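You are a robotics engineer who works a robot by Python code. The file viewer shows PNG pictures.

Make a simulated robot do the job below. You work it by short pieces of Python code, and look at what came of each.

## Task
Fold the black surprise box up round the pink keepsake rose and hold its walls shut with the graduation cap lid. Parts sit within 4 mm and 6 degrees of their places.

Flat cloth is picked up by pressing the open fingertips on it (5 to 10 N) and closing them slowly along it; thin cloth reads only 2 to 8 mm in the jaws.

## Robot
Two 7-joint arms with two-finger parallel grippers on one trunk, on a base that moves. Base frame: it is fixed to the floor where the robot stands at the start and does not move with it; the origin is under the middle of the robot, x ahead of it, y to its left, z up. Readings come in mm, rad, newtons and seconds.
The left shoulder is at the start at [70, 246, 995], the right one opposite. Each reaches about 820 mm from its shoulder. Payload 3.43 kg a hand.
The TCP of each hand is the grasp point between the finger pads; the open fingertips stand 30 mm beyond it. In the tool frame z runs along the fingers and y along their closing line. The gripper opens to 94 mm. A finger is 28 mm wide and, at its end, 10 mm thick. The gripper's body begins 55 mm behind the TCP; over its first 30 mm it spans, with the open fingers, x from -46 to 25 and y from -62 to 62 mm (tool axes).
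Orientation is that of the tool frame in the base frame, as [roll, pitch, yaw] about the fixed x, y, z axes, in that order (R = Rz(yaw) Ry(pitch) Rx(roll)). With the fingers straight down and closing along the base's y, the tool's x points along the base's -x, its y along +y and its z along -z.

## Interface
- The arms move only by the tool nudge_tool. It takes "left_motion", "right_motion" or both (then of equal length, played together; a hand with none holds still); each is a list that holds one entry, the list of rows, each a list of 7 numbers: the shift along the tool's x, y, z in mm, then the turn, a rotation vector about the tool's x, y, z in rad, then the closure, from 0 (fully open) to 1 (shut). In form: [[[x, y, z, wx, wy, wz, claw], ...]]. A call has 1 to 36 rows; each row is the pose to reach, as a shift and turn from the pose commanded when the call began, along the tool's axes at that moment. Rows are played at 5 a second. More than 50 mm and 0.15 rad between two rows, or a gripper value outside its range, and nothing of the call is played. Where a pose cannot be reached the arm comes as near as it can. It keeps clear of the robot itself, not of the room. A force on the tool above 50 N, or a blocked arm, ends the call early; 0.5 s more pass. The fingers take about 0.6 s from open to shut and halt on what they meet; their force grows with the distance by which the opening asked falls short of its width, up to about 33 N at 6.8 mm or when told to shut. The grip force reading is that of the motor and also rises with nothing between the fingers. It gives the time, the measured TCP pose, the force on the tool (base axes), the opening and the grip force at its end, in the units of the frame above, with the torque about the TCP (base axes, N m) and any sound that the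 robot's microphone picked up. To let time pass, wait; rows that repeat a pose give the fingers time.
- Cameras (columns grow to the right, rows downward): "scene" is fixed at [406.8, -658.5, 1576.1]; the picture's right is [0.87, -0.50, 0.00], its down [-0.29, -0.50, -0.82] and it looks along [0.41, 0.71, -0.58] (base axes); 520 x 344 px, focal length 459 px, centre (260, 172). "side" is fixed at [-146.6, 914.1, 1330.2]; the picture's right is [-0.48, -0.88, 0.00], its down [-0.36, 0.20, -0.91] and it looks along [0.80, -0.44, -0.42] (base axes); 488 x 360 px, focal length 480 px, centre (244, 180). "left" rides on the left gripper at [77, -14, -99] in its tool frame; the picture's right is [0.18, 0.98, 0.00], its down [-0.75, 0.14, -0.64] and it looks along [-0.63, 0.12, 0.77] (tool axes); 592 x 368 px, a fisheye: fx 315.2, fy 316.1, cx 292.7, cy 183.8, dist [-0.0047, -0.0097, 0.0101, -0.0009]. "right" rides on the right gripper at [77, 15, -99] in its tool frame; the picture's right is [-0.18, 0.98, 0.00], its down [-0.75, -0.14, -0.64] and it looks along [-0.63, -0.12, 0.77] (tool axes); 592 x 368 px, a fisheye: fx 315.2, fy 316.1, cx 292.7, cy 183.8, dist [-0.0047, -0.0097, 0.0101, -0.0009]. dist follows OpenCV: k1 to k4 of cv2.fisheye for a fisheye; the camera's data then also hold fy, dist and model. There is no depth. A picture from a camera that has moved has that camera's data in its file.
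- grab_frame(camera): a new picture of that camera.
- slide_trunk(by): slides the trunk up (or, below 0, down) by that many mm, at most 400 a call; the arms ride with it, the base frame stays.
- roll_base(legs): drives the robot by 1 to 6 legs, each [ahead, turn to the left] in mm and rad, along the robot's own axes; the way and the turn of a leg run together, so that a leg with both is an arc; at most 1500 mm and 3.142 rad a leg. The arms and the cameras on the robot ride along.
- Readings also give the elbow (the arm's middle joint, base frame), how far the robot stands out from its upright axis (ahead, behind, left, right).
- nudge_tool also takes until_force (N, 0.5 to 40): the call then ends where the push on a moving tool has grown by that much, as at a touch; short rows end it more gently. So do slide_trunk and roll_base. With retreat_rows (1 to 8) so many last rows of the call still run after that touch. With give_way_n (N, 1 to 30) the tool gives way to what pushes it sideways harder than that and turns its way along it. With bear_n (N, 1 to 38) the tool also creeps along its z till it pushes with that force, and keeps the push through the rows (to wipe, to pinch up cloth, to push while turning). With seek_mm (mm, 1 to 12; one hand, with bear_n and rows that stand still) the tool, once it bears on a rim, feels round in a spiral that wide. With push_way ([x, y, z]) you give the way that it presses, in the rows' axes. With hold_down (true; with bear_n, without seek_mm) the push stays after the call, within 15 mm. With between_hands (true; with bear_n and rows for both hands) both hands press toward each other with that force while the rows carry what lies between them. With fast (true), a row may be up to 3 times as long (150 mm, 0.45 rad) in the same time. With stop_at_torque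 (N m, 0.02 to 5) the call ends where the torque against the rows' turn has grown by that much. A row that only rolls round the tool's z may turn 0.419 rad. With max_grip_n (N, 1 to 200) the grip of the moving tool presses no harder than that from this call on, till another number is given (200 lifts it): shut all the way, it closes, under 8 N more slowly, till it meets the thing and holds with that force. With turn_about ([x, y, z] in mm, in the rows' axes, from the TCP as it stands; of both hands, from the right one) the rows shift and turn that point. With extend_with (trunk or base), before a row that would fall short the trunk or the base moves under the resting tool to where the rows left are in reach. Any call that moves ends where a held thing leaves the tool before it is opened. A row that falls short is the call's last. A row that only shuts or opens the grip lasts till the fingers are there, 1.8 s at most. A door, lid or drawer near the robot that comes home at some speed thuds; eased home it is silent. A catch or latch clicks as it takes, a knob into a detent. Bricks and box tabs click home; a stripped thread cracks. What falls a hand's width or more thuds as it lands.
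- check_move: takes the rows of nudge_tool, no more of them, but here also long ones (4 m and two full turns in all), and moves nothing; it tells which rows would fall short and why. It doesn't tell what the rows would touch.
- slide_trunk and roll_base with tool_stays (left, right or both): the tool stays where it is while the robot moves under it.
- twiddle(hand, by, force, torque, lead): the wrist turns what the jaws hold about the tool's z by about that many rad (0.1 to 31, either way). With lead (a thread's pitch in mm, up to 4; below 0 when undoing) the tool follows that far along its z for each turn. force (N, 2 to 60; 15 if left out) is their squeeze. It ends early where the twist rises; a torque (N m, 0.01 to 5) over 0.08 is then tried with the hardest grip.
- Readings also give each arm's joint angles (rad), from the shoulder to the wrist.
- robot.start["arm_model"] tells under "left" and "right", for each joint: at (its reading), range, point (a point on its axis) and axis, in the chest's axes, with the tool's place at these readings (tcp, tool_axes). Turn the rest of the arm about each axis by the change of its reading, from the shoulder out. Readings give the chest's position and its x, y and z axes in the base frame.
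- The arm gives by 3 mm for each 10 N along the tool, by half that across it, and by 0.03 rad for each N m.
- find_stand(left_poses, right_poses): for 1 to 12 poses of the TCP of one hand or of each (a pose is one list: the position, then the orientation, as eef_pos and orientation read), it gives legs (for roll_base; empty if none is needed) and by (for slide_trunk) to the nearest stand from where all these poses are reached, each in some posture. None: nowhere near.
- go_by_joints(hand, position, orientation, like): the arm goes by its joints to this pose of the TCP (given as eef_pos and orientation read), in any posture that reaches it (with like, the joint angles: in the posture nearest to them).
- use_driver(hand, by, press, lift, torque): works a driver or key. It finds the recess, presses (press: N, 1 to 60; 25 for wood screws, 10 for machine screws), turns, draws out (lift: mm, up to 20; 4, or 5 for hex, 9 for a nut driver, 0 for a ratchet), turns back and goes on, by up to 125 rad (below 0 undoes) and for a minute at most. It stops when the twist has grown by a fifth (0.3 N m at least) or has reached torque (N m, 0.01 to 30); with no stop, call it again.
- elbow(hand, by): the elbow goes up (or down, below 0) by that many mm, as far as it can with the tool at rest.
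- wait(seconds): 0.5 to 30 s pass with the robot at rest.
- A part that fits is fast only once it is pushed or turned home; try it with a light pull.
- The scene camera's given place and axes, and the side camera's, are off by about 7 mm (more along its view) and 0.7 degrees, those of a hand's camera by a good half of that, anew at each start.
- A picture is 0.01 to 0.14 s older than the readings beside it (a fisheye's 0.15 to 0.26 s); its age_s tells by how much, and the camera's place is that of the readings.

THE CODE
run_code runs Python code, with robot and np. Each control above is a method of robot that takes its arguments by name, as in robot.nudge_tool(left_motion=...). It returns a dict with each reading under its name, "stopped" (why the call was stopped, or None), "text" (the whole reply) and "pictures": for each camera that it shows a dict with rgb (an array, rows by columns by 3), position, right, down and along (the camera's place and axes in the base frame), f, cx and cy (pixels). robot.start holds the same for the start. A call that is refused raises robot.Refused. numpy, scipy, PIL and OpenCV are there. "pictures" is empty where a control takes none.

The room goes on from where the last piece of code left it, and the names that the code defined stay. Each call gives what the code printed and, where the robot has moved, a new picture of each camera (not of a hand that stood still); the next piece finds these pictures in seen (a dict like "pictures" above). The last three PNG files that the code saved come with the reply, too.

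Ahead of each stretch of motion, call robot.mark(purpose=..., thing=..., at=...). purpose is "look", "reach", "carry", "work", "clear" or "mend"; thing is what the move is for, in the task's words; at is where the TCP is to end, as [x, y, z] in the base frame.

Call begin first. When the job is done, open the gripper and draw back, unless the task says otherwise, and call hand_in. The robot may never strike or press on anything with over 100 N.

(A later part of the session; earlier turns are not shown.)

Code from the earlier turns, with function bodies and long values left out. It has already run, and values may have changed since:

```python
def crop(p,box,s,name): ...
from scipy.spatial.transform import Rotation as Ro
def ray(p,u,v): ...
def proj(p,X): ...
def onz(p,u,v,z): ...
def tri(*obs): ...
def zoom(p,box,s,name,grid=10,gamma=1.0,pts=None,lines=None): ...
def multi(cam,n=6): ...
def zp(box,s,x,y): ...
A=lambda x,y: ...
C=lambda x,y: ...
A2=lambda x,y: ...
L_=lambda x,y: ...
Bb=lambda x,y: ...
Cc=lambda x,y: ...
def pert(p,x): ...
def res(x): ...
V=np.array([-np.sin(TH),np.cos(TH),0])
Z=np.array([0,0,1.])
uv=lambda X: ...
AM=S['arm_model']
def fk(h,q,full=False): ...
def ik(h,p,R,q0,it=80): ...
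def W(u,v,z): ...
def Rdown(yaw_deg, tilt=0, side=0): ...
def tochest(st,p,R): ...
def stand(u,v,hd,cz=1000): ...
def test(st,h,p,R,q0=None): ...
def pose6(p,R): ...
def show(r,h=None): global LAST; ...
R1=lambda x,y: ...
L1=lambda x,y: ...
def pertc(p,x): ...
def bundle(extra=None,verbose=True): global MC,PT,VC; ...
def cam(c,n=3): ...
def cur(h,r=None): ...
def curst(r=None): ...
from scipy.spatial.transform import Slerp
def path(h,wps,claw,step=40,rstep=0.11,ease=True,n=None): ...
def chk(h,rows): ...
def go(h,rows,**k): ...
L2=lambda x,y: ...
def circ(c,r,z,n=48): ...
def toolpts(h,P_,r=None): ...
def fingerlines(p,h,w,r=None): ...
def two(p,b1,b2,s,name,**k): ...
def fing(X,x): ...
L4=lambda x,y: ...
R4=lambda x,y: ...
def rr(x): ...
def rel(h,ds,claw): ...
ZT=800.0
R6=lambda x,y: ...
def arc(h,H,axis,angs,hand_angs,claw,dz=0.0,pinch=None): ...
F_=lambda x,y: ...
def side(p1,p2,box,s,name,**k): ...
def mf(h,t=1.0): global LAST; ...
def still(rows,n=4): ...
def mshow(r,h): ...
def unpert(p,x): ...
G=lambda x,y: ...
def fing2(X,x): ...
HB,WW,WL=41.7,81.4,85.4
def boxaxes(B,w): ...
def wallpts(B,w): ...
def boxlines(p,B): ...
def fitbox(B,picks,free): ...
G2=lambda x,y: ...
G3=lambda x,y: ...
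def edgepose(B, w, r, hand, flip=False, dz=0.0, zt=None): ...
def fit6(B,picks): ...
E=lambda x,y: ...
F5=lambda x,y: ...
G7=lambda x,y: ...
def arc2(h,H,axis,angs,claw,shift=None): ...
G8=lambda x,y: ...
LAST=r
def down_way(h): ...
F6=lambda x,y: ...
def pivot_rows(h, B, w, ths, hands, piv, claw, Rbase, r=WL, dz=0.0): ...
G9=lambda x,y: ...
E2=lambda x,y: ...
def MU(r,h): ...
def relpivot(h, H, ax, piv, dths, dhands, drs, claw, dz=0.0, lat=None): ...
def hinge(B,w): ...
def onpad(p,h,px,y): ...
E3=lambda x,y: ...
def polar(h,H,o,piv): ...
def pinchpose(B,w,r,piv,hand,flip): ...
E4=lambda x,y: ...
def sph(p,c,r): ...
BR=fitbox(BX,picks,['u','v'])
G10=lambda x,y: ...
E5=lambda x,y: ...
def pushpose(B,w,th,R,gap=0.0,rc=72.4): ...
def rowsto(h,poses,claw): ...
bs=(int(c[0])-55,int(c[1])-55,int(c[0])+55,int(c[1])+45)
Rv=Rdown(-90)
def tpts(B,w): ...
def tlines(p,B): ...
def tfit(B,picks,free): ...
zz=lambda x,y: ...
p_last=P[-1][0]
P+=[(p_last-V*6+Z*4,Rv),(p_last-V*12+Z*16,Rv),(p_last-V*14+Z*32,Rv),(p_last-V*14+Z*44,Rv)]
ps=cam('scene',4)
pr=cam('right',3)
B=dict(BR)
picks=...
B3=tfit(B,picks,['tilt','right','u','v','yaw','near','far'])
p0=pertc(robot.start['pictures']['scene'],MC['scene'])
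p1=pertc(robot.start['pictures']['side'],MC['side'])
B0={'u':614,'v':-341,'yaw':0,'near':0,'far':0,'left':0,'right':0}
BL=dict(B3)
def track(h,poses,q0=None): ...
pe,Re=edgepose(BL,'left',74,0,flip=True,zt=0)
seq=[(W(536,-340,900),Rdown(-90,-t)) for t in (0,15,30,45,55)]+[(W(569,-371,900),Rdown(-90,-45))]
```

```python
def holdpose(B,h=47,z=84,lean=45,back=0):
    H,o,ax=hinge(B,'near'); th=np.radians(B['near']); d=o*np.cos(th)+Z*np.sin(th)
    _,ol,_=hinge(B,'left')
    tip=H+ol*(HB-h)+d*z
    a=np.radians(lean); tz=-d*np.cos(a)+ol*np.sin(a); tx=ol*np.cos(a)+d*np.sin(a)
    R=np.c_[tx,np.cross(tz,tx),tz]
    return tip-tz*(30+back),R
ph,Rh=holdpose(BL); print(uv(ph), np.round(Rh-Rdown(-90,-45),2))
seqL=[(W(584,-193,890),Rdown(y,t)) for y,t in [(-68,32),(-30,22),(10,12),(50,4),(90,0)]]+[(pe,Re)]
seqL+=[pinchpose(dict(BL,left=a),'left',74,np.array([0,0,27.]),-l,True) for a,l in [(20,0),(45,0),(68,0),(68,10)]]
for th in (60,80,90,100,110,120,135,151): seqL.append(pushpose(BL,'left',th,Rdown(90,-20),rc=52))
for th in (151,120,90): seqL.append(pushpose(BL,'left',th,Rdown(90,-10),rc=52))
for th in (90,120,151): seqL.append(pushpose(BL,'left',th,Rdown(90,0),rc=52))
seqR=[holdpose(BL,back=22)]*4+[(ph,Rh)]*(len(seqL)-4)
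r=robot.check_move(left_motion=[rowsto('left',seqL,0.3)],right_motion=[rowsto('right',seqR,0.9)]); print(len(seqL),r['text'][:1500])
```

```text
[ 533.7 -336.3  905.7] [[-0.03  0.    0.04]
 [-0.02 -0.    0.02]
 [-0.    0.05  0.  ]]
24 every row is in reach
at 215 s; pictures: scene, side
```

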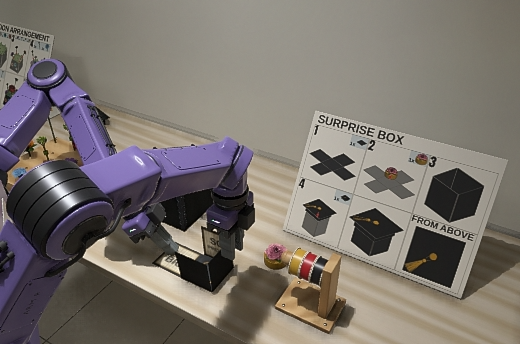

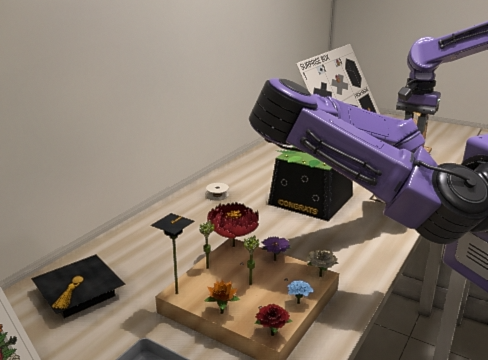

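```python
from scipy.spatial import cKDTree
def boxpts(x,y,z,s=6):
    g=[np.linspace(a,b,max(2,int((b-a)/s)+1)) for a,b in (x,y,z)]
    return np.stack(np.meshgrid(*g),-1).reshape(-1,3)
def handcloud(h,w=0):
    yc=-14 if h=='left' else 14
    cyl=boxpts((-42,42),(-42,42),(-220,-125)); cyl=cyl[np.hypot(cyl[:,0],cyl[:,1])<43]
    return np.r_[boxpts((-14,14),(-w/2-18,w/2+18),(-55,30)),boxpts((-25,25),(-62,62),(-85,-55)),boxpts((-46,0),(-22,22),(-100,-55)),boxpts((-35,35),(-52,52),(-125,-85)),boxpts((35,112),(yc-26,yc+26),(-140,-82)),cyl]
def hdist(pl_,Rl_,pr_,Rr_,wl=20,wr=0):
    A=handcloud('left',wl)@Rl_.T+pl_; Bc=handcloud('right',wr)@Rr_.T+pr_
    d,i=cKDTree(Bc).query(A); k=d.argmin(); return round(d[k],1),handcloud('left',wl)[k].round(),handcloud('right',wr)[i[k]].round()
for lean in (45,55):
    ph,Rh=holdpose(BL,lean=lean); print('lean',lean)
    for i,(p,R) in enumerate(seqL[4:]): print(i,np.round(uv(p)),hdist(p,R,ph,Rh))
```

```text
lean 45
0 [ 584. -193.  890.] (np.float64(18.8), array([ 112.,   12., -140.]), array([106.,  40., -82.]))
1 [ 582. -194.  830.] (np.float64(20.6), array([112.,  12., -82.]), array([14., 18., 18.]))
2 [ 582. -199.  853.] (np.float64(30.2), array([112.,  12., -82.]), array([14., 18., -0.]))
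3 [ 582. -216.  880.] (np.float64(8.9), array([ 112.,   12., -140.]), array([ 86.,  40., -82.]))
4 [ 582. -241.  896.] (np.float64(1.9), array([ 112.,   12., -121.]), array([ 67.,  40., -88.]))
5 [ 582. -236.  896.] (np.float64(3.1), array([ 112.,   12., -121.]), array([ 99.,  40., -82.]))
6 [ 582. -213.  867.] (np.float64(45.2), array([ 112.,   12., -134.]), array([112.,  40., -82.]))
7 [ 582. -241.  877.] (np.float64(15.7), array([ 112.,   12., -134.]), array([112.,  40., -82.]))
8 [ 581. -256.  878.] (np.float64(4.3), array([ 112.,   12., -134.]), array([112.,  40., -82.]))
9 [ 581. -253.  875.] (np.float64(5.5), array([ 112.,   12., -140.]), array([112.,  40., -82.]))
10 [ 581. -262.  873.] (np.float64(3.9), array([ 112.,   12., -134.]), array([ 99.,  40., -82.]))
11 [ 581. -270.  869.] (np.float64(2.5), array([ 112.,   12., -127.]), array([ 86.,  40., -82.]))
12 [ 581. -281.  861.] (np.float64(2.1), array([ 112.,   12., -127.]), array([ 74.,  40., -82.]))
13 [ 581. -290.  850.] (np.float64(1.6), array([ 112.,   12., -127.]), array([ 61.,  40., -82.]))
14 [ 581. -294.  853.] (np.float64(0.8), array([ 112.,   12., -108.]), array([ 16.,  40., -85.]))
15 [ 581. -275.  873.] (np.float64(1.3), array([  99.,   12., -121.]), array([ 61.,  40., -82.]))
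16 [ 581. -254.  880.] (np.float64(2.4), array([ 112.,   12., -121.]), array([ 74.,  40., -82.]))
17 [ 581. -254.  883.] (np.float64(1.5), array([ 112.,   12., -121.]), array([ 48.,  40., -88.]))
18 [ 581. -280.  876.] (np.float64(1.4), array([ 106.,   12., -121.]), array([ 29.,  40., -98.]))
19 [ 581. -300.  856.] (np.float64(0.8), array([  99.,   12., -127.]), array([ 10.,  40., -98.]))
lean 55
0 [ 584. -193.  890.] (np.float64(40.1), array([ 112.,   12., -140.]), array([112.,  40., -82.]))
1 [ 582. -194.  830.] (np.float64(21.5), array([112.,  12., -82.]), array([14., 18., 24.]))
2 [ 582. -199.  853.] (np.float64(34.1), array([112.,  12., -82.]), array([14., 18.,  6.]))
3 [ 582. -216.  880.] (np.float64(25.3), array([ 112.,   12., -140.]), array([ 99.,  40., -82.]))
4 [ 582. -241.  896.] (np.float64(2.7), array([ 106.,   12., -140.]), array([106.,  40., -82.]))
5 [ 582. -236.  896.] (np.float64(19.0), array([ 112.,   12., -127.]), array([112.,  40., -82.]))
6 [ 582. -213.  867.] (np.float64(70.1), array([ 112.,   12., -121.]), array([112.,  40., -82.]))
7 [ 582. -241.  877.] (np.float64(40.5), array([ 112.,   12., -121.]), array([112.,  40., -82.]))
8 [ 581. -256.  878.] (np.float64(26.3), array([ 112.,   12., -127.]), array([112.,  40., -82.]))
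9 [ 581. -253.  875.] (np.float64(29.3), array([ 112.,   12., -127.]), array([112.,  40., -82.]))
10 [ 581. -262.  873.] (np.float64(22.0), array([ 112.,   12., -134.]), array([112.,  40., -82.]))
11 [ 581. -270.  869.] (np.float64(15.6), array([ 112.,   12., -140.]), array([112.,  40., -82.]))
12 [ 581. -281.  861.] (np.float64(10.3), array([ 112.,   12., -140.]), array([106.,  40., -82.]))
13 [ 581. -290.  850.] (np.float64(9.1), array([112., -14., -82.]), array([ 25.,  62., -55.]))
14 [ 581. -294.  853.] (np.float64(1.0), array([ 112.,   12., -108.]), array([ 35.,  40., -82.]))
15 [ 581. -275.  873.] (np.float64(1.6), array([ 112.,   12., -121.]), array([ 74.,  40., -82.]))
16 [ 581. -254.  880.] (np.float64(6.2), array([ 112.,   12., -140.]), array([112.,  40., -82.]))
17 [ 581. -254.  883.] (np.float64(2.1), array([ 112.,   12., -127.]), array([ 74.,  40., -82.]))
18 [ 581. -280.  876.] (np.float64(0.7), array([  99.,   12., -114.]), array([ 48.,  40., -82.]))
19 [ 581. -300.  856.] (np.float64(0.3), array([  80.,   12., -134.]), array([ 48.,  40., -82.]))
at 215 s; pictures: none, as the robot has not moved
```

```python
RL=Rdown(-90+BL['yaw'],33)
pivL=np.array([5,0,24.])
def lpinch(B,a,r=74,R=None):
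    R=RL if R is None else R
    H,o,ax=hinge(B,'left'); X=H+r*(o*np.cos(np.radians(a))+Z*np.sin(np.radians(a))); return X-R@pivL,R
def lpush(B,th,rc,R=None,gap=0):
    R=RL if R is None else R
    H,o,ax=hinge(B,'left'); a=np.radians(th); d=o*np.cos(a)+Z*np.sin(a); n=o*np.sin(a)-Z*np.cos(a)
    return H+rc*d+n*(0.6+gap)-R@np.array([-14,0,30.]),R
seqL=[(lpinch(BL,9)[0]+Z*25,RL)]+[lpinch(BL,a) for a in (9,25,45,66)]+[lpush(BL,th,55) for th in (60,75,90,105,120,135,150)]
track('left',seqL)
for lean,z,h in ((45,84,47),(38,81.5,46)):
    ph,Rh=holdpose(BL,h=h,z=z,lean=lean); print('lean',lean)
    for i,(p,R) in enumerate(seqL): print(i,np.round(uv(p)),hdist(p,R,ph,Rh,wl=90 if i<5 else 20))
r=robot.check_move(left_motion=[rowsto('left',seqL,0.3)],right_motion=[rowsto('right',[(ph,Rh)]*len(seqL),0.9)]); print(len(seqL),r['text'][:1500])
```

```text
[ 582. -186.  860.] [ 2.19  0.88  1.06  2.35  1.34  0.9  -2.9 ] 0.0
[ 582. -186.  835.] [ 2.14  0.87  1.02  2.35  1.25  0.85 -2.84] 0.0
[ 582. -192.  855.] [ 2.17  0.86  1.06  2.33  1.32  0.88 -2.88] 0.0
[ 582. -207.  876.] [ 2.19  0.81  1.11  2.28  1.4   0.91 -2.91] 0.0
[ 582. -229.  891.] [ 2.19  0.73  1.15  2.2   1.45  0.93 -2.93] 0.0
[ 582. -212.  866.] [ 2.17  0.78  1.09  2.27  1.37  0.89 -2.88] 0.0
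[ 582. -225.  871.] [ 2.16  0.74  1.12  2.23  1.39  0.89 -2.88] 0.0
[ 582. -240.  873.] [ 2.15  0.69  1.13  2.18  1.4   0.89 -2.88] 0.0
[ 582. -254.  871.] [ 2.13  0.64  1.14  2.13  1.41  0.88 -2.87] 0.0
[ 581. -267.  866.] [ 2.11  0.59  1.15  2.09  1.4   0.87 -2.86] 0.0
[ 581. -279.  858.] [ 2.08  0.55  1.14  2.05  1.39  0.85 -2.84] 0.0
[ 581. -288.  846.] [ 2.06  0.52  1.13  2.02  1.36  0.83 -2.82] 0.0
lean 45
0 [ 582. -186.  860.] (np.float64(104.3), array([-14., -63.,  30.]), array([ 14., -18.,  30.]))
1 [ 582. -186.  835.] (np.float64(111.2), array([-46., -22., -55.]), array([14., 18., 30.]))
2 [ 582. -192.  855.] (np.float64(101.9), array([-14., -63.,  30.]), array([ 14., -18.,  30.]))
3 [ 582. -207.  876.] (np.float64(78.5), array([-14., -63.,  30.]), array([ 14., -18.,  30.]))
4 [ 582. -229.  891.] (np.float64(52.0), array([-14., -63.,  30.]), array([ 14., -18.,  30.]))
5 [ 582. -212.  866.] (np.float64(80.5), array([-14., -28.,  24.]), array([14., 18., 30.]))
6 [ 582. -225.  871.] (np.float64(66.3), array([-14., -28.,  24.]), array([14., 18., 30.]))
7 [ 582. -240.  873.] (np.float64(53.3), array([-14., -28.,  18.]), array([14., 18., 30.]))
8 [ 582. -254.  871.] (np.float64(42.3), array([-14., -28.,   6.]), array([14., 18., 30.]))
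9 [ 581. -267.  866.] (np.float64(34.1), array([-14., -28.,  -6.]), array([14., 18., 30.]))
10 [ 581. -279.  858.] (np.float64(29.1), array([-14., -28., -19.]), array([14., 18., 30.]))
11 [ 581. -288.  846.] (np.float64(23.4), array([-46., -22., -55.]), array([14., 18., 24.]))
lean 38
0 [ 582. -186.  860.] (np.float64(100.6), array([-14., -63.,  30.]), array([ 14., -18.,  30.]))
1 [ 582. -186.  835.] (np.float64(109.5), array([-46., -22., -55.]), array([14., 18., 30.]))
2 [ 582. -192.  855.] (np.float64(98.0), array([-14., -63.,  30.]), array([ 14., -18.,  30.]))
3 [ 582. -207.  876.] (np.float64(75.0), array([-14., -63.,  30.]), array([ 14., -18.,  30.]))
4 [ 582. -229.  891.] (np.float64(48.6), array([-14., -63.,  30.]), array([ 14., -18.,  30.]))
5 [ 582. -212.  866.] (np.float64(76.6), array([-14., -28.,  30.]), array([14., 18., 30.]))
6 [ 582. -225.  871.] (np.float64(62.5), array([-14., -28.,  24.]), array([14., 18., 30.]))
7 [ 582. -240.  873.] (np.float64(49.4), array([-14., -28.,  18.]), array([14., 18., 30.]))
8 [ 582. -254.  871.] (np.float64(38.4), array([-14., -28.,  12.]), array([14., 18., 30.]))
9 [ 581. -267.  866.] (np.float64(30.2), array([-14., -28.,  -0.]), array([14., 18., 30.]))
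10 [ 581. -279.  858.] (np.float64(25.3), array([-14., -28., -12.]), array([14., 18., 30.]))
11 [ 581. -288.  846.] (np.float64(22.8), array([-46., -22., -55.]), array([14., 18., 12.]))
12 every row is in reach
at 215 s; pictures: scene, side
```

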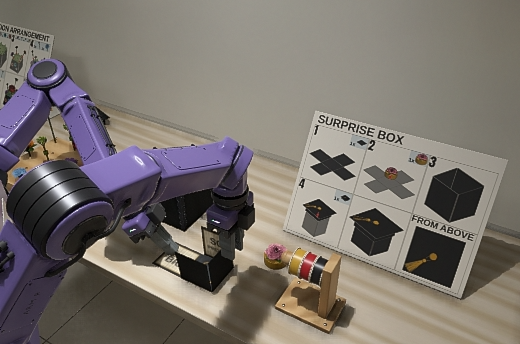

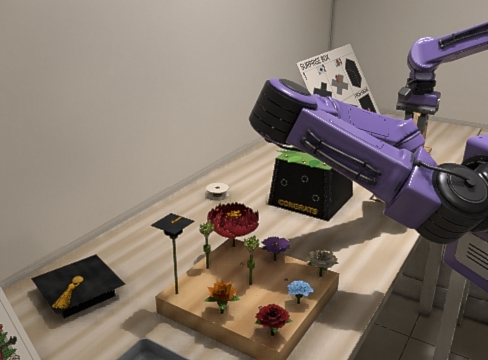

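```python
HK=dict(h=46,z=81.5,lean=38)
pre,Rh=holdpose(BL,back=30,**HK)
pl0,Rl0=cur('left'); pr0,Rr0=cur('right')
preL=lpinch(BL,9)[0]+Z*28
N=10
rl=path('left',[(pl0+Z*16,Rl0),(preL,RL)],1.0,n=N)
for i,c in enumerate([1,1,1,0.9,0.7,0.5,0.3,0.1,0,0]): rl[i][6]=float(c)
midR=Slerp([0,1],Ro.from_matrix([Rr0,Rh]))(0.5).as_matrix()
rr=path('right',[((pr0+pre)/2+Z*8,midR),(pre,Rh)],0.79,n=N)
print(uv(pre),uv(preL))
for row in rr:
    p=pr0+Rr0@np.array(row[:3]); R=Rr0@Ro.from_rotvec(row[3:6]).as_matrix()
    print(np.round(uv(p)), round(min((p+R@np.array([x,y,30]))[2] for x in (-14,14) for y in (-20,20)),1))
robot.mark(purpose='reach',thing='black surprise box (near wall, left wall)',at=[float(x) for x in pre])
r=robot.nudge_tool(left_motion=[still(rl,2)],right_motion=[still(rr,2)]); show(r)
ps=cam('scene',4); pr=cam('right',3); pl=cam('left',3)
zoom(ps,bs,7,'a.png',gamma=0.6,lines=tlines(ps,BL)); zoom(pr,(80,0,440,260),3.5,'b.png',gamma=0.6,grid=20,lines=tlines(pr,BL)); zoom(pl,(120,0,480,260),3.5,'c.png',gamma=0.6,grid=20,lines=tlines(pl,BL))
```

```text
[ 532.3 -351.   929.2] [ 581.8 -186.3  863. ]
[ 579. -376.  929.] 898.6
[ 575. -374.  932.] 900.2
[ 569. -371.  934.] 901.7
[ 563. -368.  936.] 902.7
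[ 557. -364.  936.] 902.8
[ 551. -361.  936.] 902.1
[ 545. -358.  935.] 900.8
[ 540. -355.  933.] 899.2
[ 535. -353.  931.] 897.4
[ 532. -351.  929.] 895.9
t 218.0 stopped None
left uvz [ 582.5 -186.7  859.5] F [-1.0, 0.4, 0.1] M [0.02, 0.0, -0.02] w 94.2 gf 0.0 q [2.168, 0.892, 1.077, 2.349, 1.333, 0.916, -2.908]
right uvz [ 533.5 -351.6  929.9] F [0.6, -1.0, -0.5] M [0.01, -0.01, 0.02] w 20.2 gf 0.1 q [2.503, 0.539, 0.592, 1.731, 0.304, -1.41, 1.744]
at 218 s; pictures: scene, right, left, side, a.png, b.png, c.png
```

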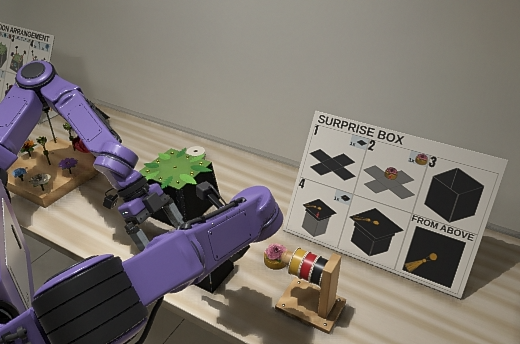

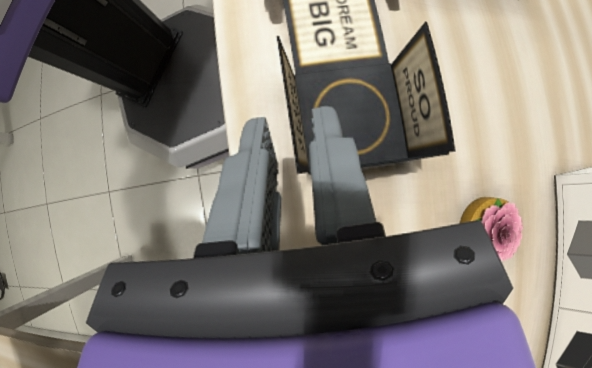

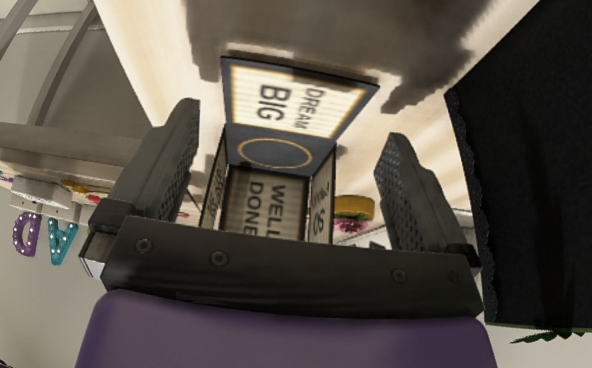

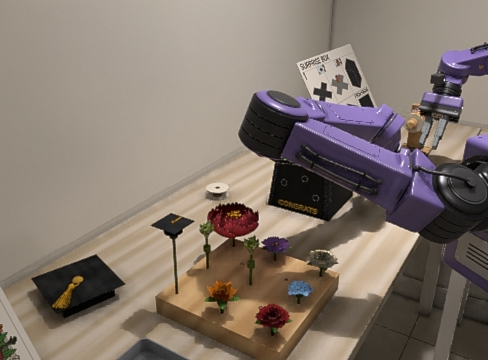

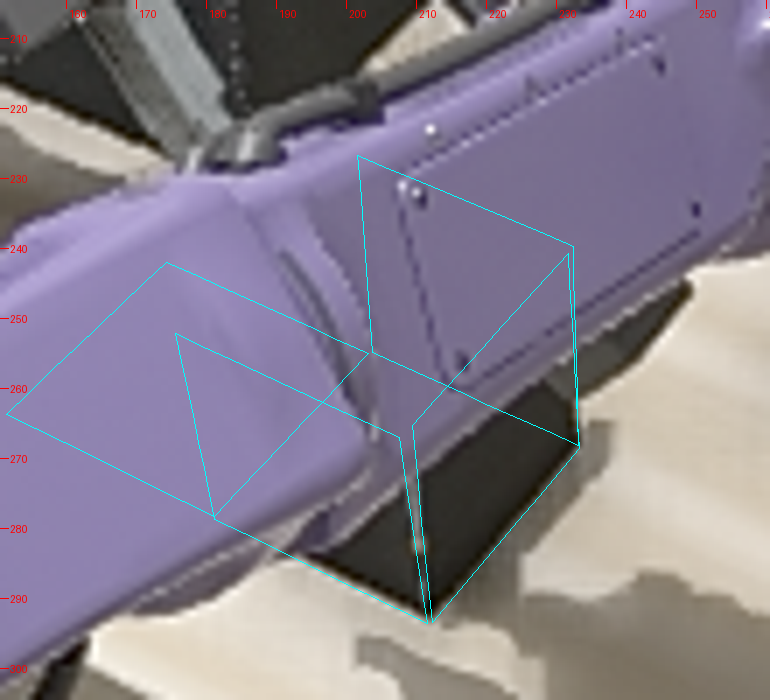

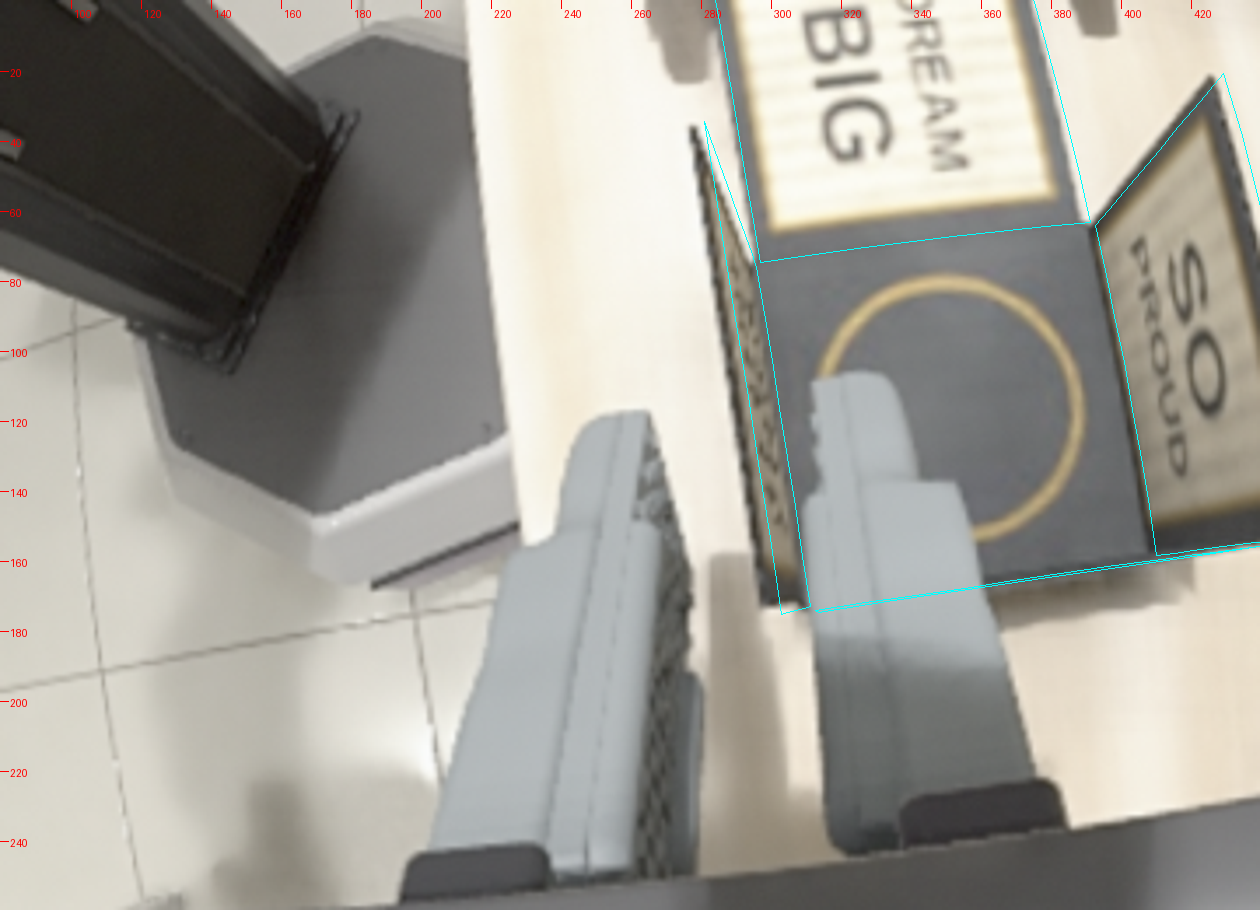

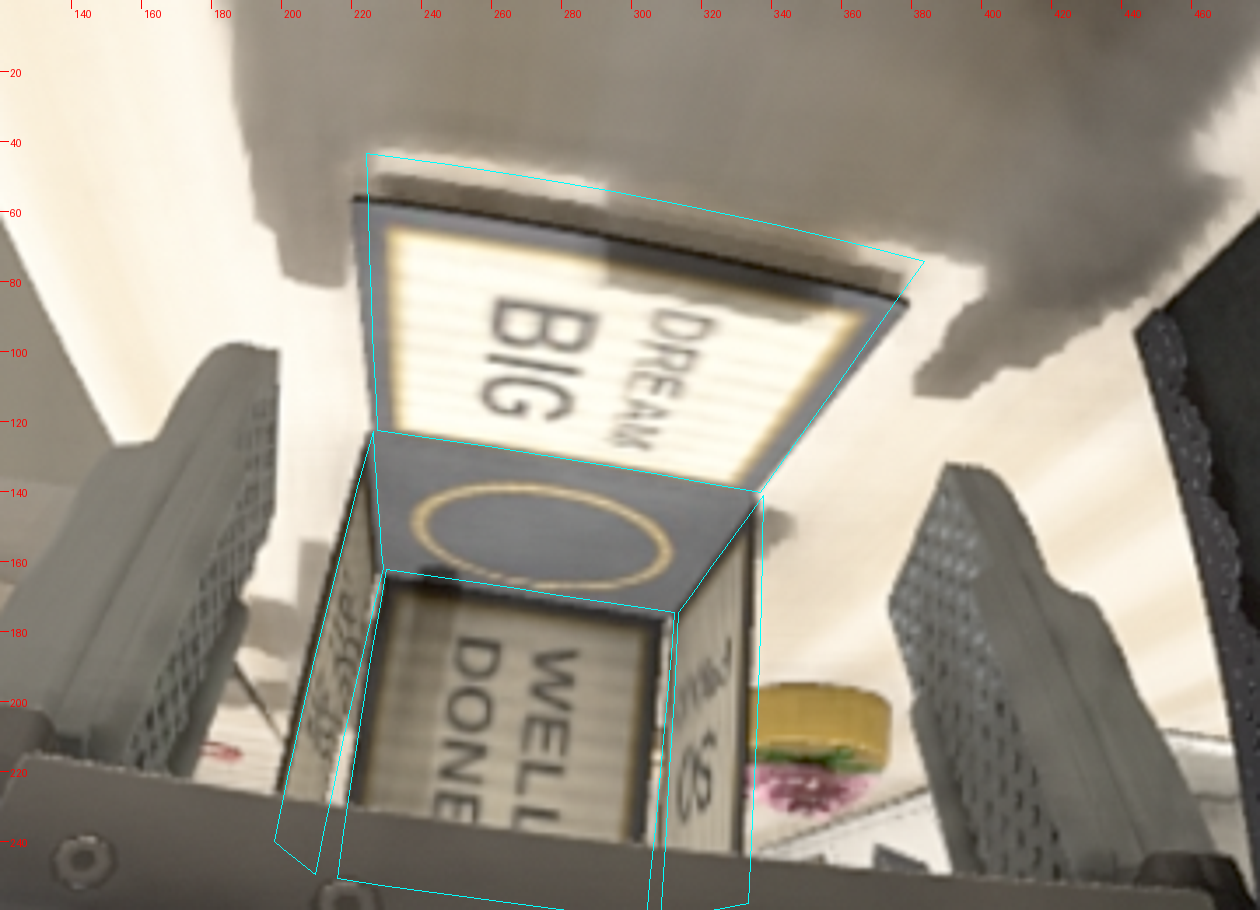

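```python
zl=lambda x,y: zp((120,0,480,260),3.5,x,y)
pkR=[(pr,'near',1,zz(692,126)),(pr,'near',2,zz(762,604)),(pr,'far',2,zz(1213,76)),(pr,'far',3,zz(1092,225)),(pr,'far',0,zz(1156,552)),(pr,'near',0,zz(755,263))]
pkL=[(pl,'left',2,zl(351,199)),(pl,'left',1,zl(910,303)),(pl,'left',3,zl(374,431)),(pl,'left',0,zl(756,493)),(pl,'right',0,zl(385,573)),(pl,'right',3,zl(671,615))]
b=dict(BL,left=4,tilt=0)
Ba=tfit(b,pkR,['u','v','yaw','near','far'])
Bb=tfit(b,pkL,['u','v','yaw','left'])
Bc=tfit(b,pkL+pkR,['u','v','yaw','left','near','far','tilt'])
```

```text
{'u': 580.72, 'v': -309.35, 'yaw': -0.7, 'near': 85.6, 'far': 89.53, 'left': 4, 'right': 90.31, 'tilt': 0} res [-0.4 -2.1  0.3  1.8 -0.  -1.2  0.7 -0.1 -0.7  0.7  0.2  0.1]
{'u': 580.51, 'v': -312.04, 'yaw': -0.06, 'near': 86.89, 'far': 88.25, 'left': 4.41, 'right': 90.31, 'tilt': 0} res [-0.6 -0.1  1.  -0.1  0.   1.  -0.5  0.7 -0.  -0.4  0.1 -0.1]
{'u': 580.46, 'v': -310.14, 'yaw': -0.24, 'near': 85.71, 'far': 89.1, 'left': 5.25, 'right': 90.31, 'tilt': 0.44} res [-0.6 -0.5  3.   0.3  0.1 -0.3  0.3 -0.2 -0.4 -0.5  0.2 -0.  -0.9 -1.2
  0.8  2.7 -0.  -1.5  0.2  0.5 -0.4  1.2 -0.3  1.5]
at 218 s; pictures: none, as the robot has not moved
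```

```python
BH=dict(Bc,u=580.7,v=-309.7,yaw=-0.45,near=85.8,tilt=0)
BF=dict(Bc,u=580.5,v=-311.3,yaw=-0.15,left=4.7,tilt=0)
ph,Rh=holdpose(BH,**HK)
RL=Rdown(-90+BF['yaw'],33)
H,o,ax=hinge(BF,'left'); X=H+o*79.5; X[2]=ZT+0.8
pL=X-RL@np.array([14,0,30.])
print(uv(ph),uv(pL))
rl=path('left',[(pL,RL)],0.0,n=5); rr=path('right',[(ph,Rh)],0.79,n=5)
rl=still(rl,2); rr=rr+[rr[-1][:6]+[0.79]]+[rr[-1][:6]+[1.0]]
robot.mark(purpose='reach',thing='black surprise box (near wall, left wall)',at=[float(x) for x in pL])
r=robot.nudge_tool(left_motion=[rl],right_motion=[rr]); show(r)
pr=cam('right',3); pl=cam('left',3)
zoom(pr,(180,0,540,260),3.5,'b.png',gamma=0.6,grid=20,lines=tlines(pr,BH)); zoom(pl,(120,0,480,260),3.5,'c.png',gamma=0.6,grid=20,lines=tlines(pl,BF))
```

```text
[ 531.1 -332.1  905.5] [ 580.8 -185.5  833.6]
t 220.6 stopped None
left uvz [ 580.5 -184.5  833.7] F [-0.8, 1.1, 0.1] M [0.01, 0.0, -0.01] w 94.2 gf 0.0 q [2.128, 0.878, 1.028, 2.368, 1.216, 0.867, -2.822]
right uvz [ 529.  -332.2  906.5] F [0.8, 0.1, 0.9] M [0.03, -0.02, -0.03] w 0.5 gf 32.9 q [2.487, 0.532, 0.586, 1.812, 0.258, -1.278, 1.682]
at 221 s; pictures: scene, right, left, side, b.png, c.png
```

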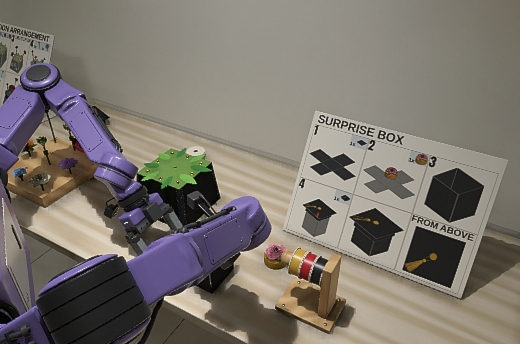

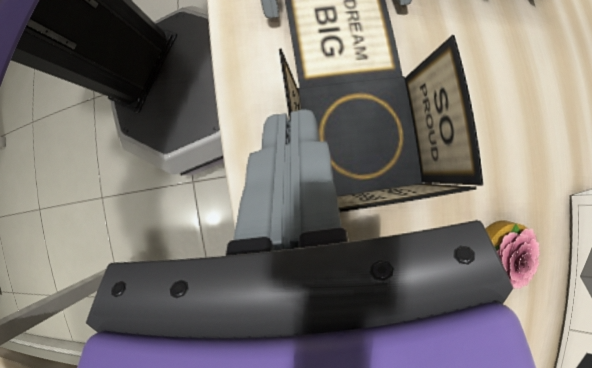

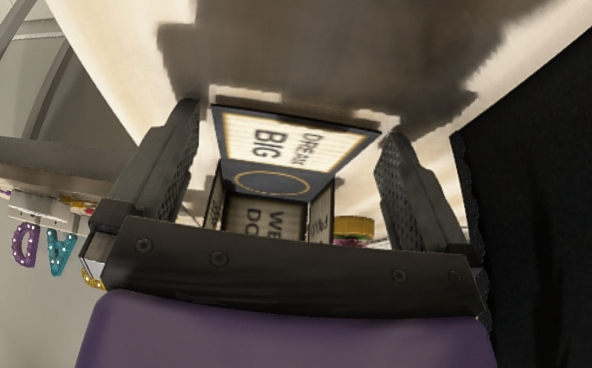

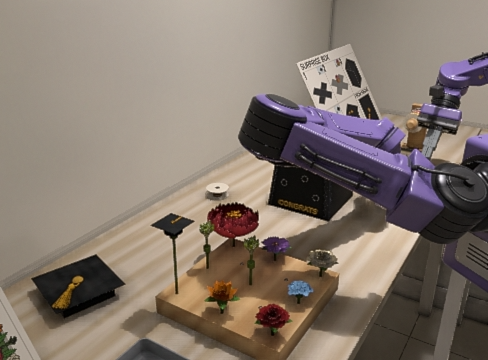

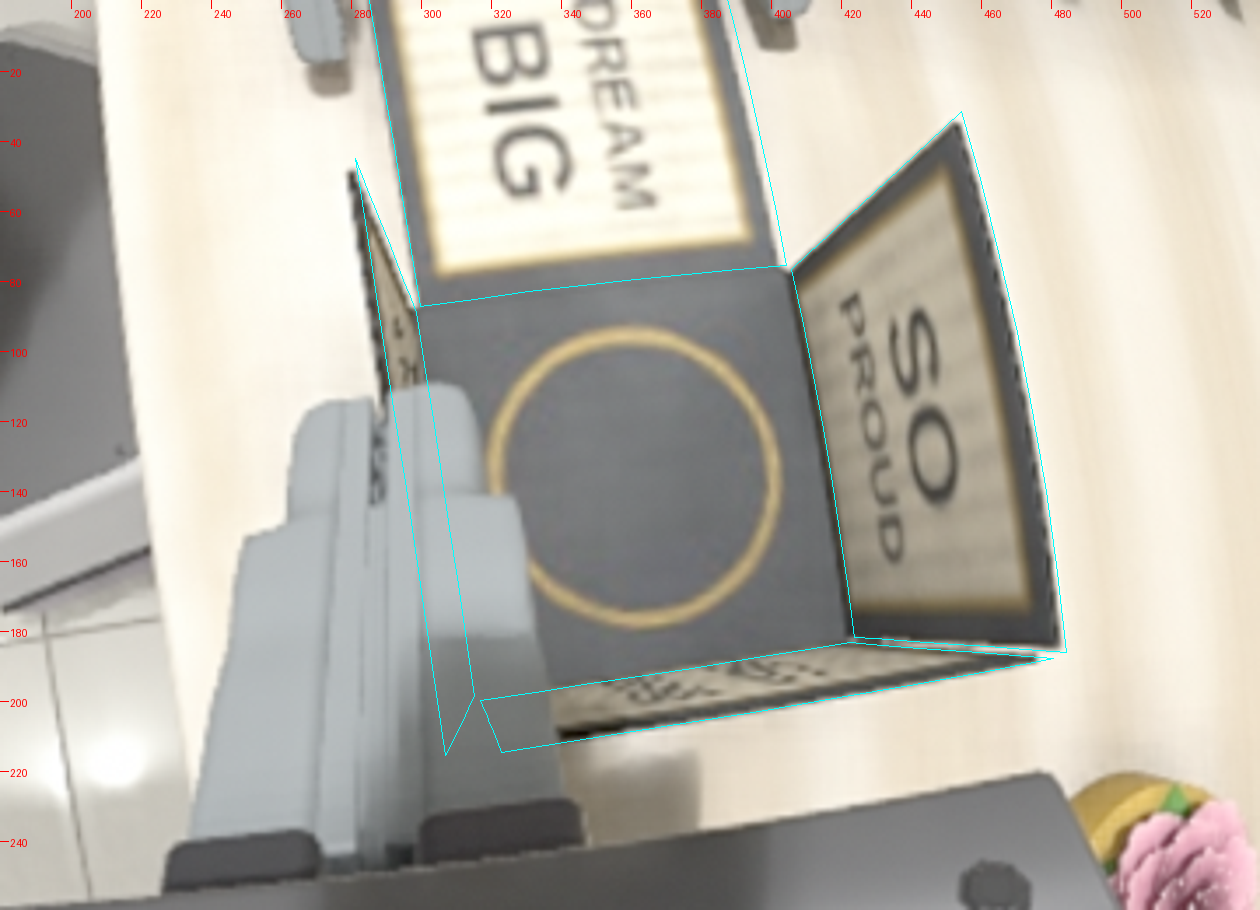

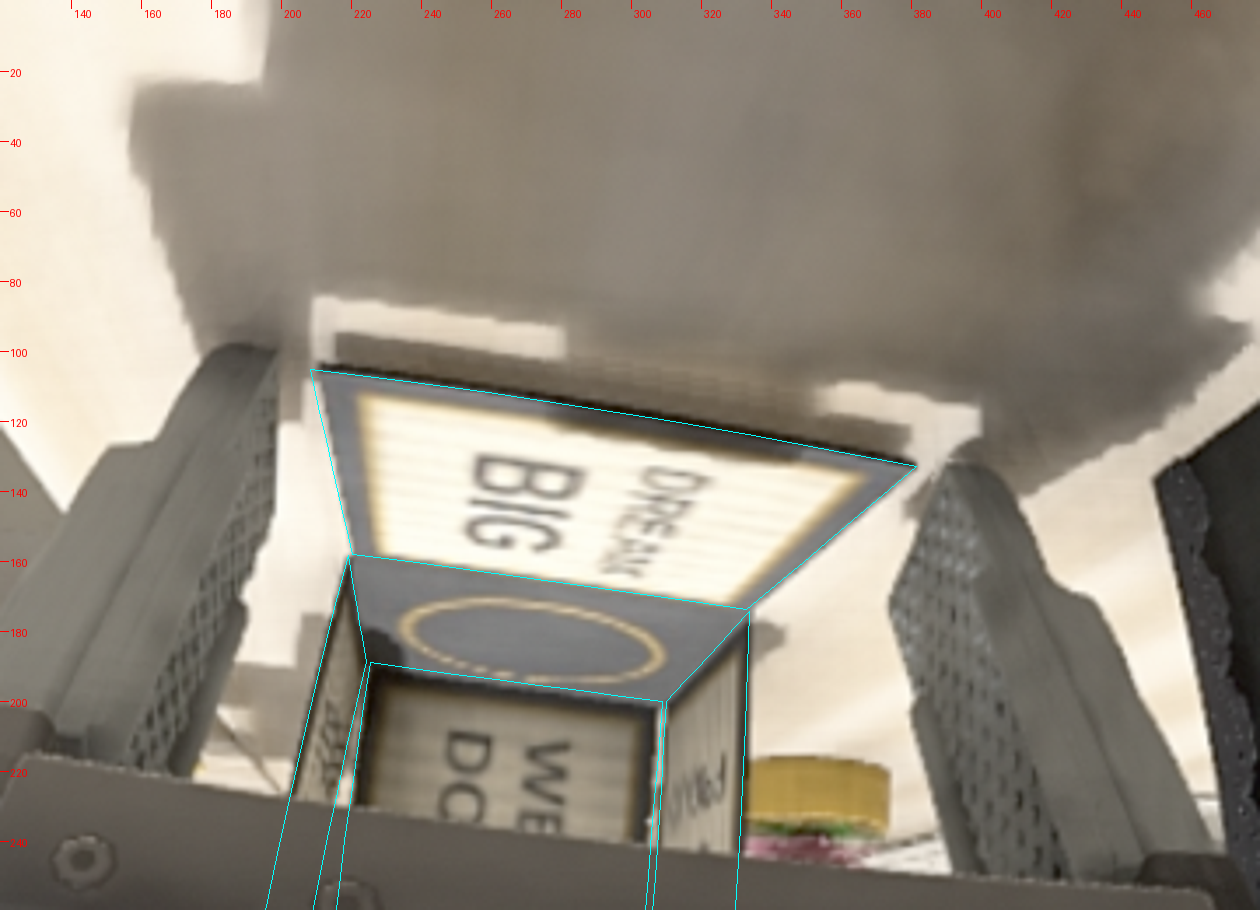

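```python
robot.mark(purpose='work',thing='black surprise box (left wall)',at=[float(x) for x in lpinch(BF,66,77)[0]])
r=go('left',[[0,0,0,0,0,0,0.22]],max_grip_n=6)
if 79<r['left_grip_width']<84.5:
    H,o,ax=hinge(BF,'left'); piv=np.array([9,0,26.1])
    print('pivot',uv(cur('left')[0]+cur('left')[1]@piv),uv(H))
    dth=np.array([2,6,12,19,26,33,40,47,53,58,61,62.])
    rows=relpivot('left',H,ax,piv,dth,0*dth,-1.5*dth/62,0.22)
    r=go('left',still(rows,2)); show(r,'right')
pr=cam('right',3); pl=cam('left',3)
zoom(pr,(180,0,540,260),3.5,'b.png',gamma=0.6,grid=20,lines=tlines(pr,dict(BH,left=66))); zoom(pl,(120,0,480,260),3.5,'c.png',gamma=0.6,grid=20,lines=tlines(pl,dict(BF,left=66)))
```

```text
t 222.0 stopped None
left uvz [ 580.6 -184.5  833.6] F [0.0, -0.1, -0.2] M [0.01, 0.0, -0.03] w 80.9 gf 4.1 q [2.128, 0.878, 1.026, 2.367, 1.218, 0.866, -2.824]
pivot [ 580.7 -191.1  806.8] [ 580.6 -269.6  800.6]
t 224.9 stopped None
left uvz [ 579.8 -232.6  901.1] F [-1.6, 1.1, 2.5] M [0.06, 0.0, -0.09] w 80.9 gf 4.6 q [2.189, 0.728, 1.178, 2.196, 1.456, 0.962, -2.934]
t 224.9 stopped None
right uvz [ 528.7 -332.4  906.7] F [1.3, -2.0, 0.6] M [-0.09, -0.13, 0.01] w 0.5 gf 33.3 q [2.489, 0.532, 0.586, 1.812, 0.257, -1.276, 1.682]
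at 225 s; pictures: scene, left, side, b.png, c.png
```

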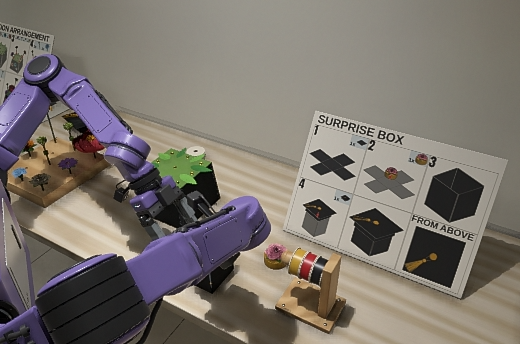

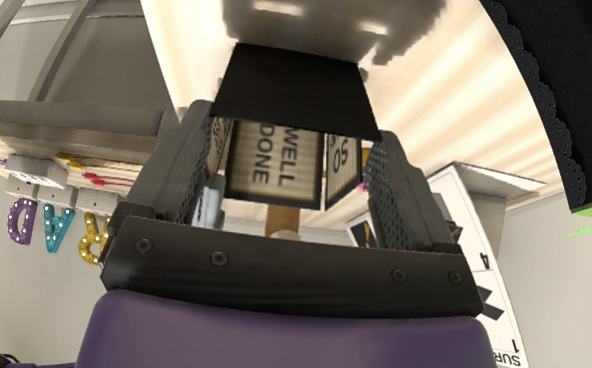

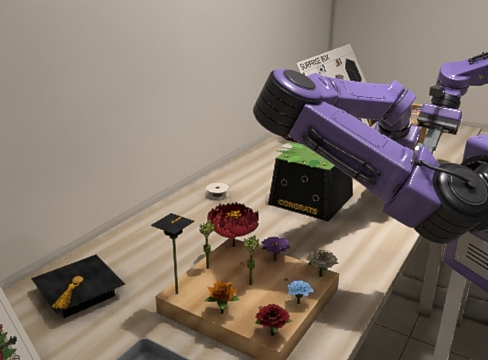

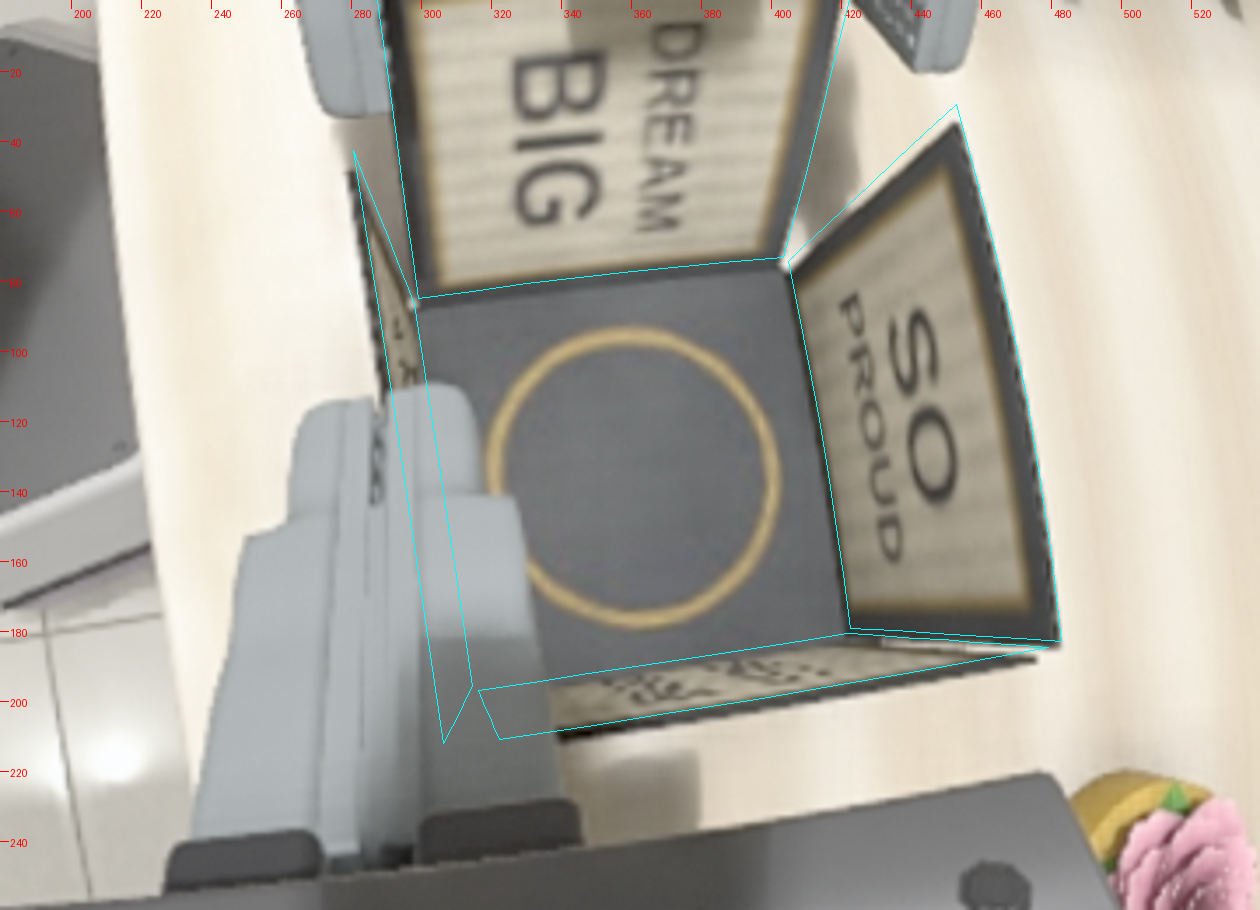

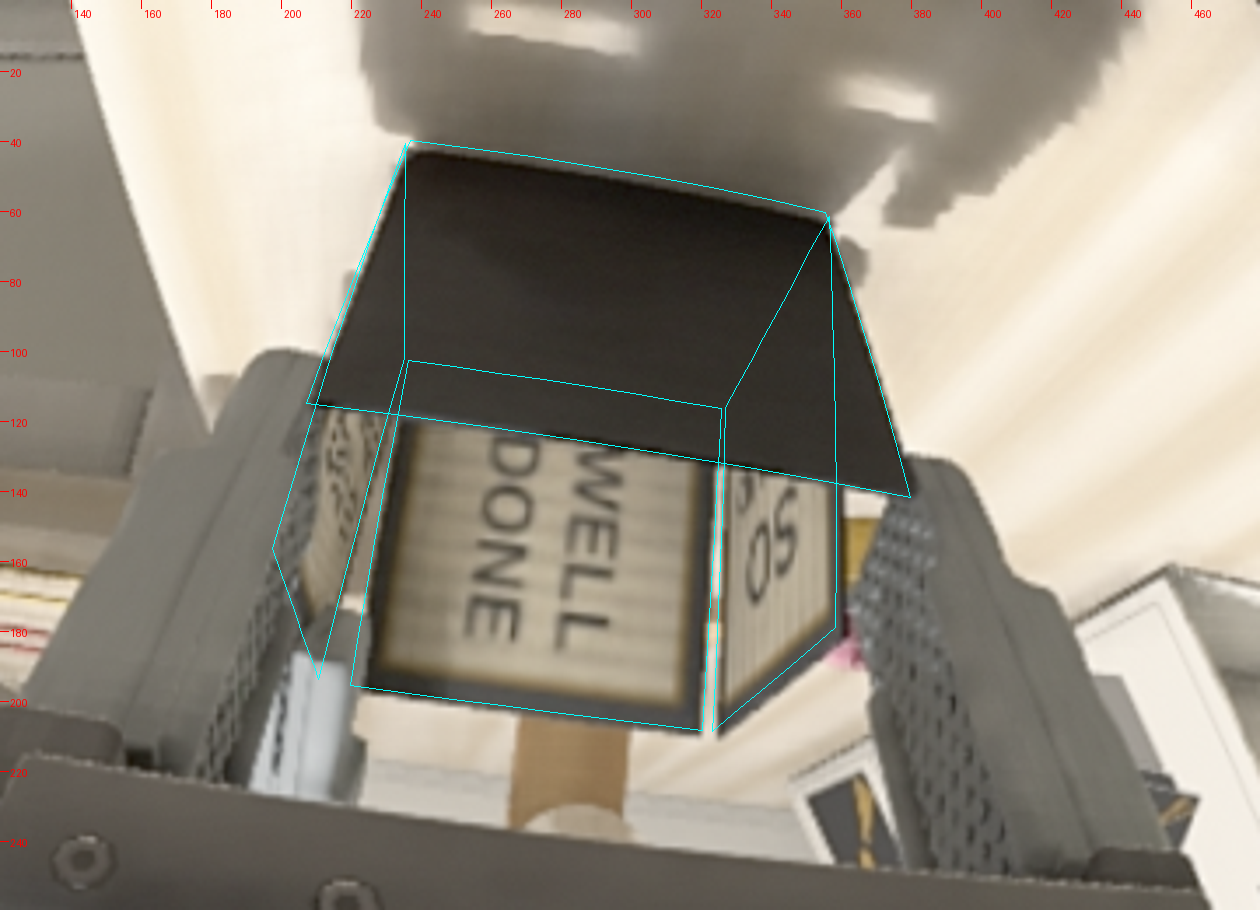

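```python
H,o,ax=hinge(BF,'left')
pS=H+o*83+Z*25-RL@np.array([-14,0,30.])
p0,_=cur('left')
rows=[[0,0,0,0,0,0,0.05]]+path('left',[(p0+o*40-Z*14,RL),(pS,RL)],0.0,n=7)
rows[-2][6]=0.25; rows[-1][6]=0.79
robot.mark(purpose='reach',thing='black surprise box (left wall)',at=[float(x) for x in pS])
r=go('left',rows+[rows[-1]],max_grip_n=200); show(r,'right')
pr=cam('right',3); pl=cam('left',3)
zoom(pl,(120,0,480,260),3.5,'c.png',gamma=0.6,grid=20,lines=tlines(pl,dict(BF,left=35)))
```

```text
t 227.3 stopped None
left uvz [ 581.3 -159.3  840.5] F [0.1, 0.2, 1.2] M [0.01, 0.0, -0.01] w 20.2 gf 0.6 q [2.18, 0.997, 0.997, 2.44, 1.251, 0.892, -2.901]
t 227.3 stopped None
right uvz [ 529.  -332.1  906.5] F [0.3, 0.3, -1.3] M [0.02, -0.06, -0.06] w 0.5 gf 32.8 q [2.489, 0.534, 0.586, 1.812, 0.258, -1.276, 1.682]
at 227 s; pictures: scene, left, side, c.png
```

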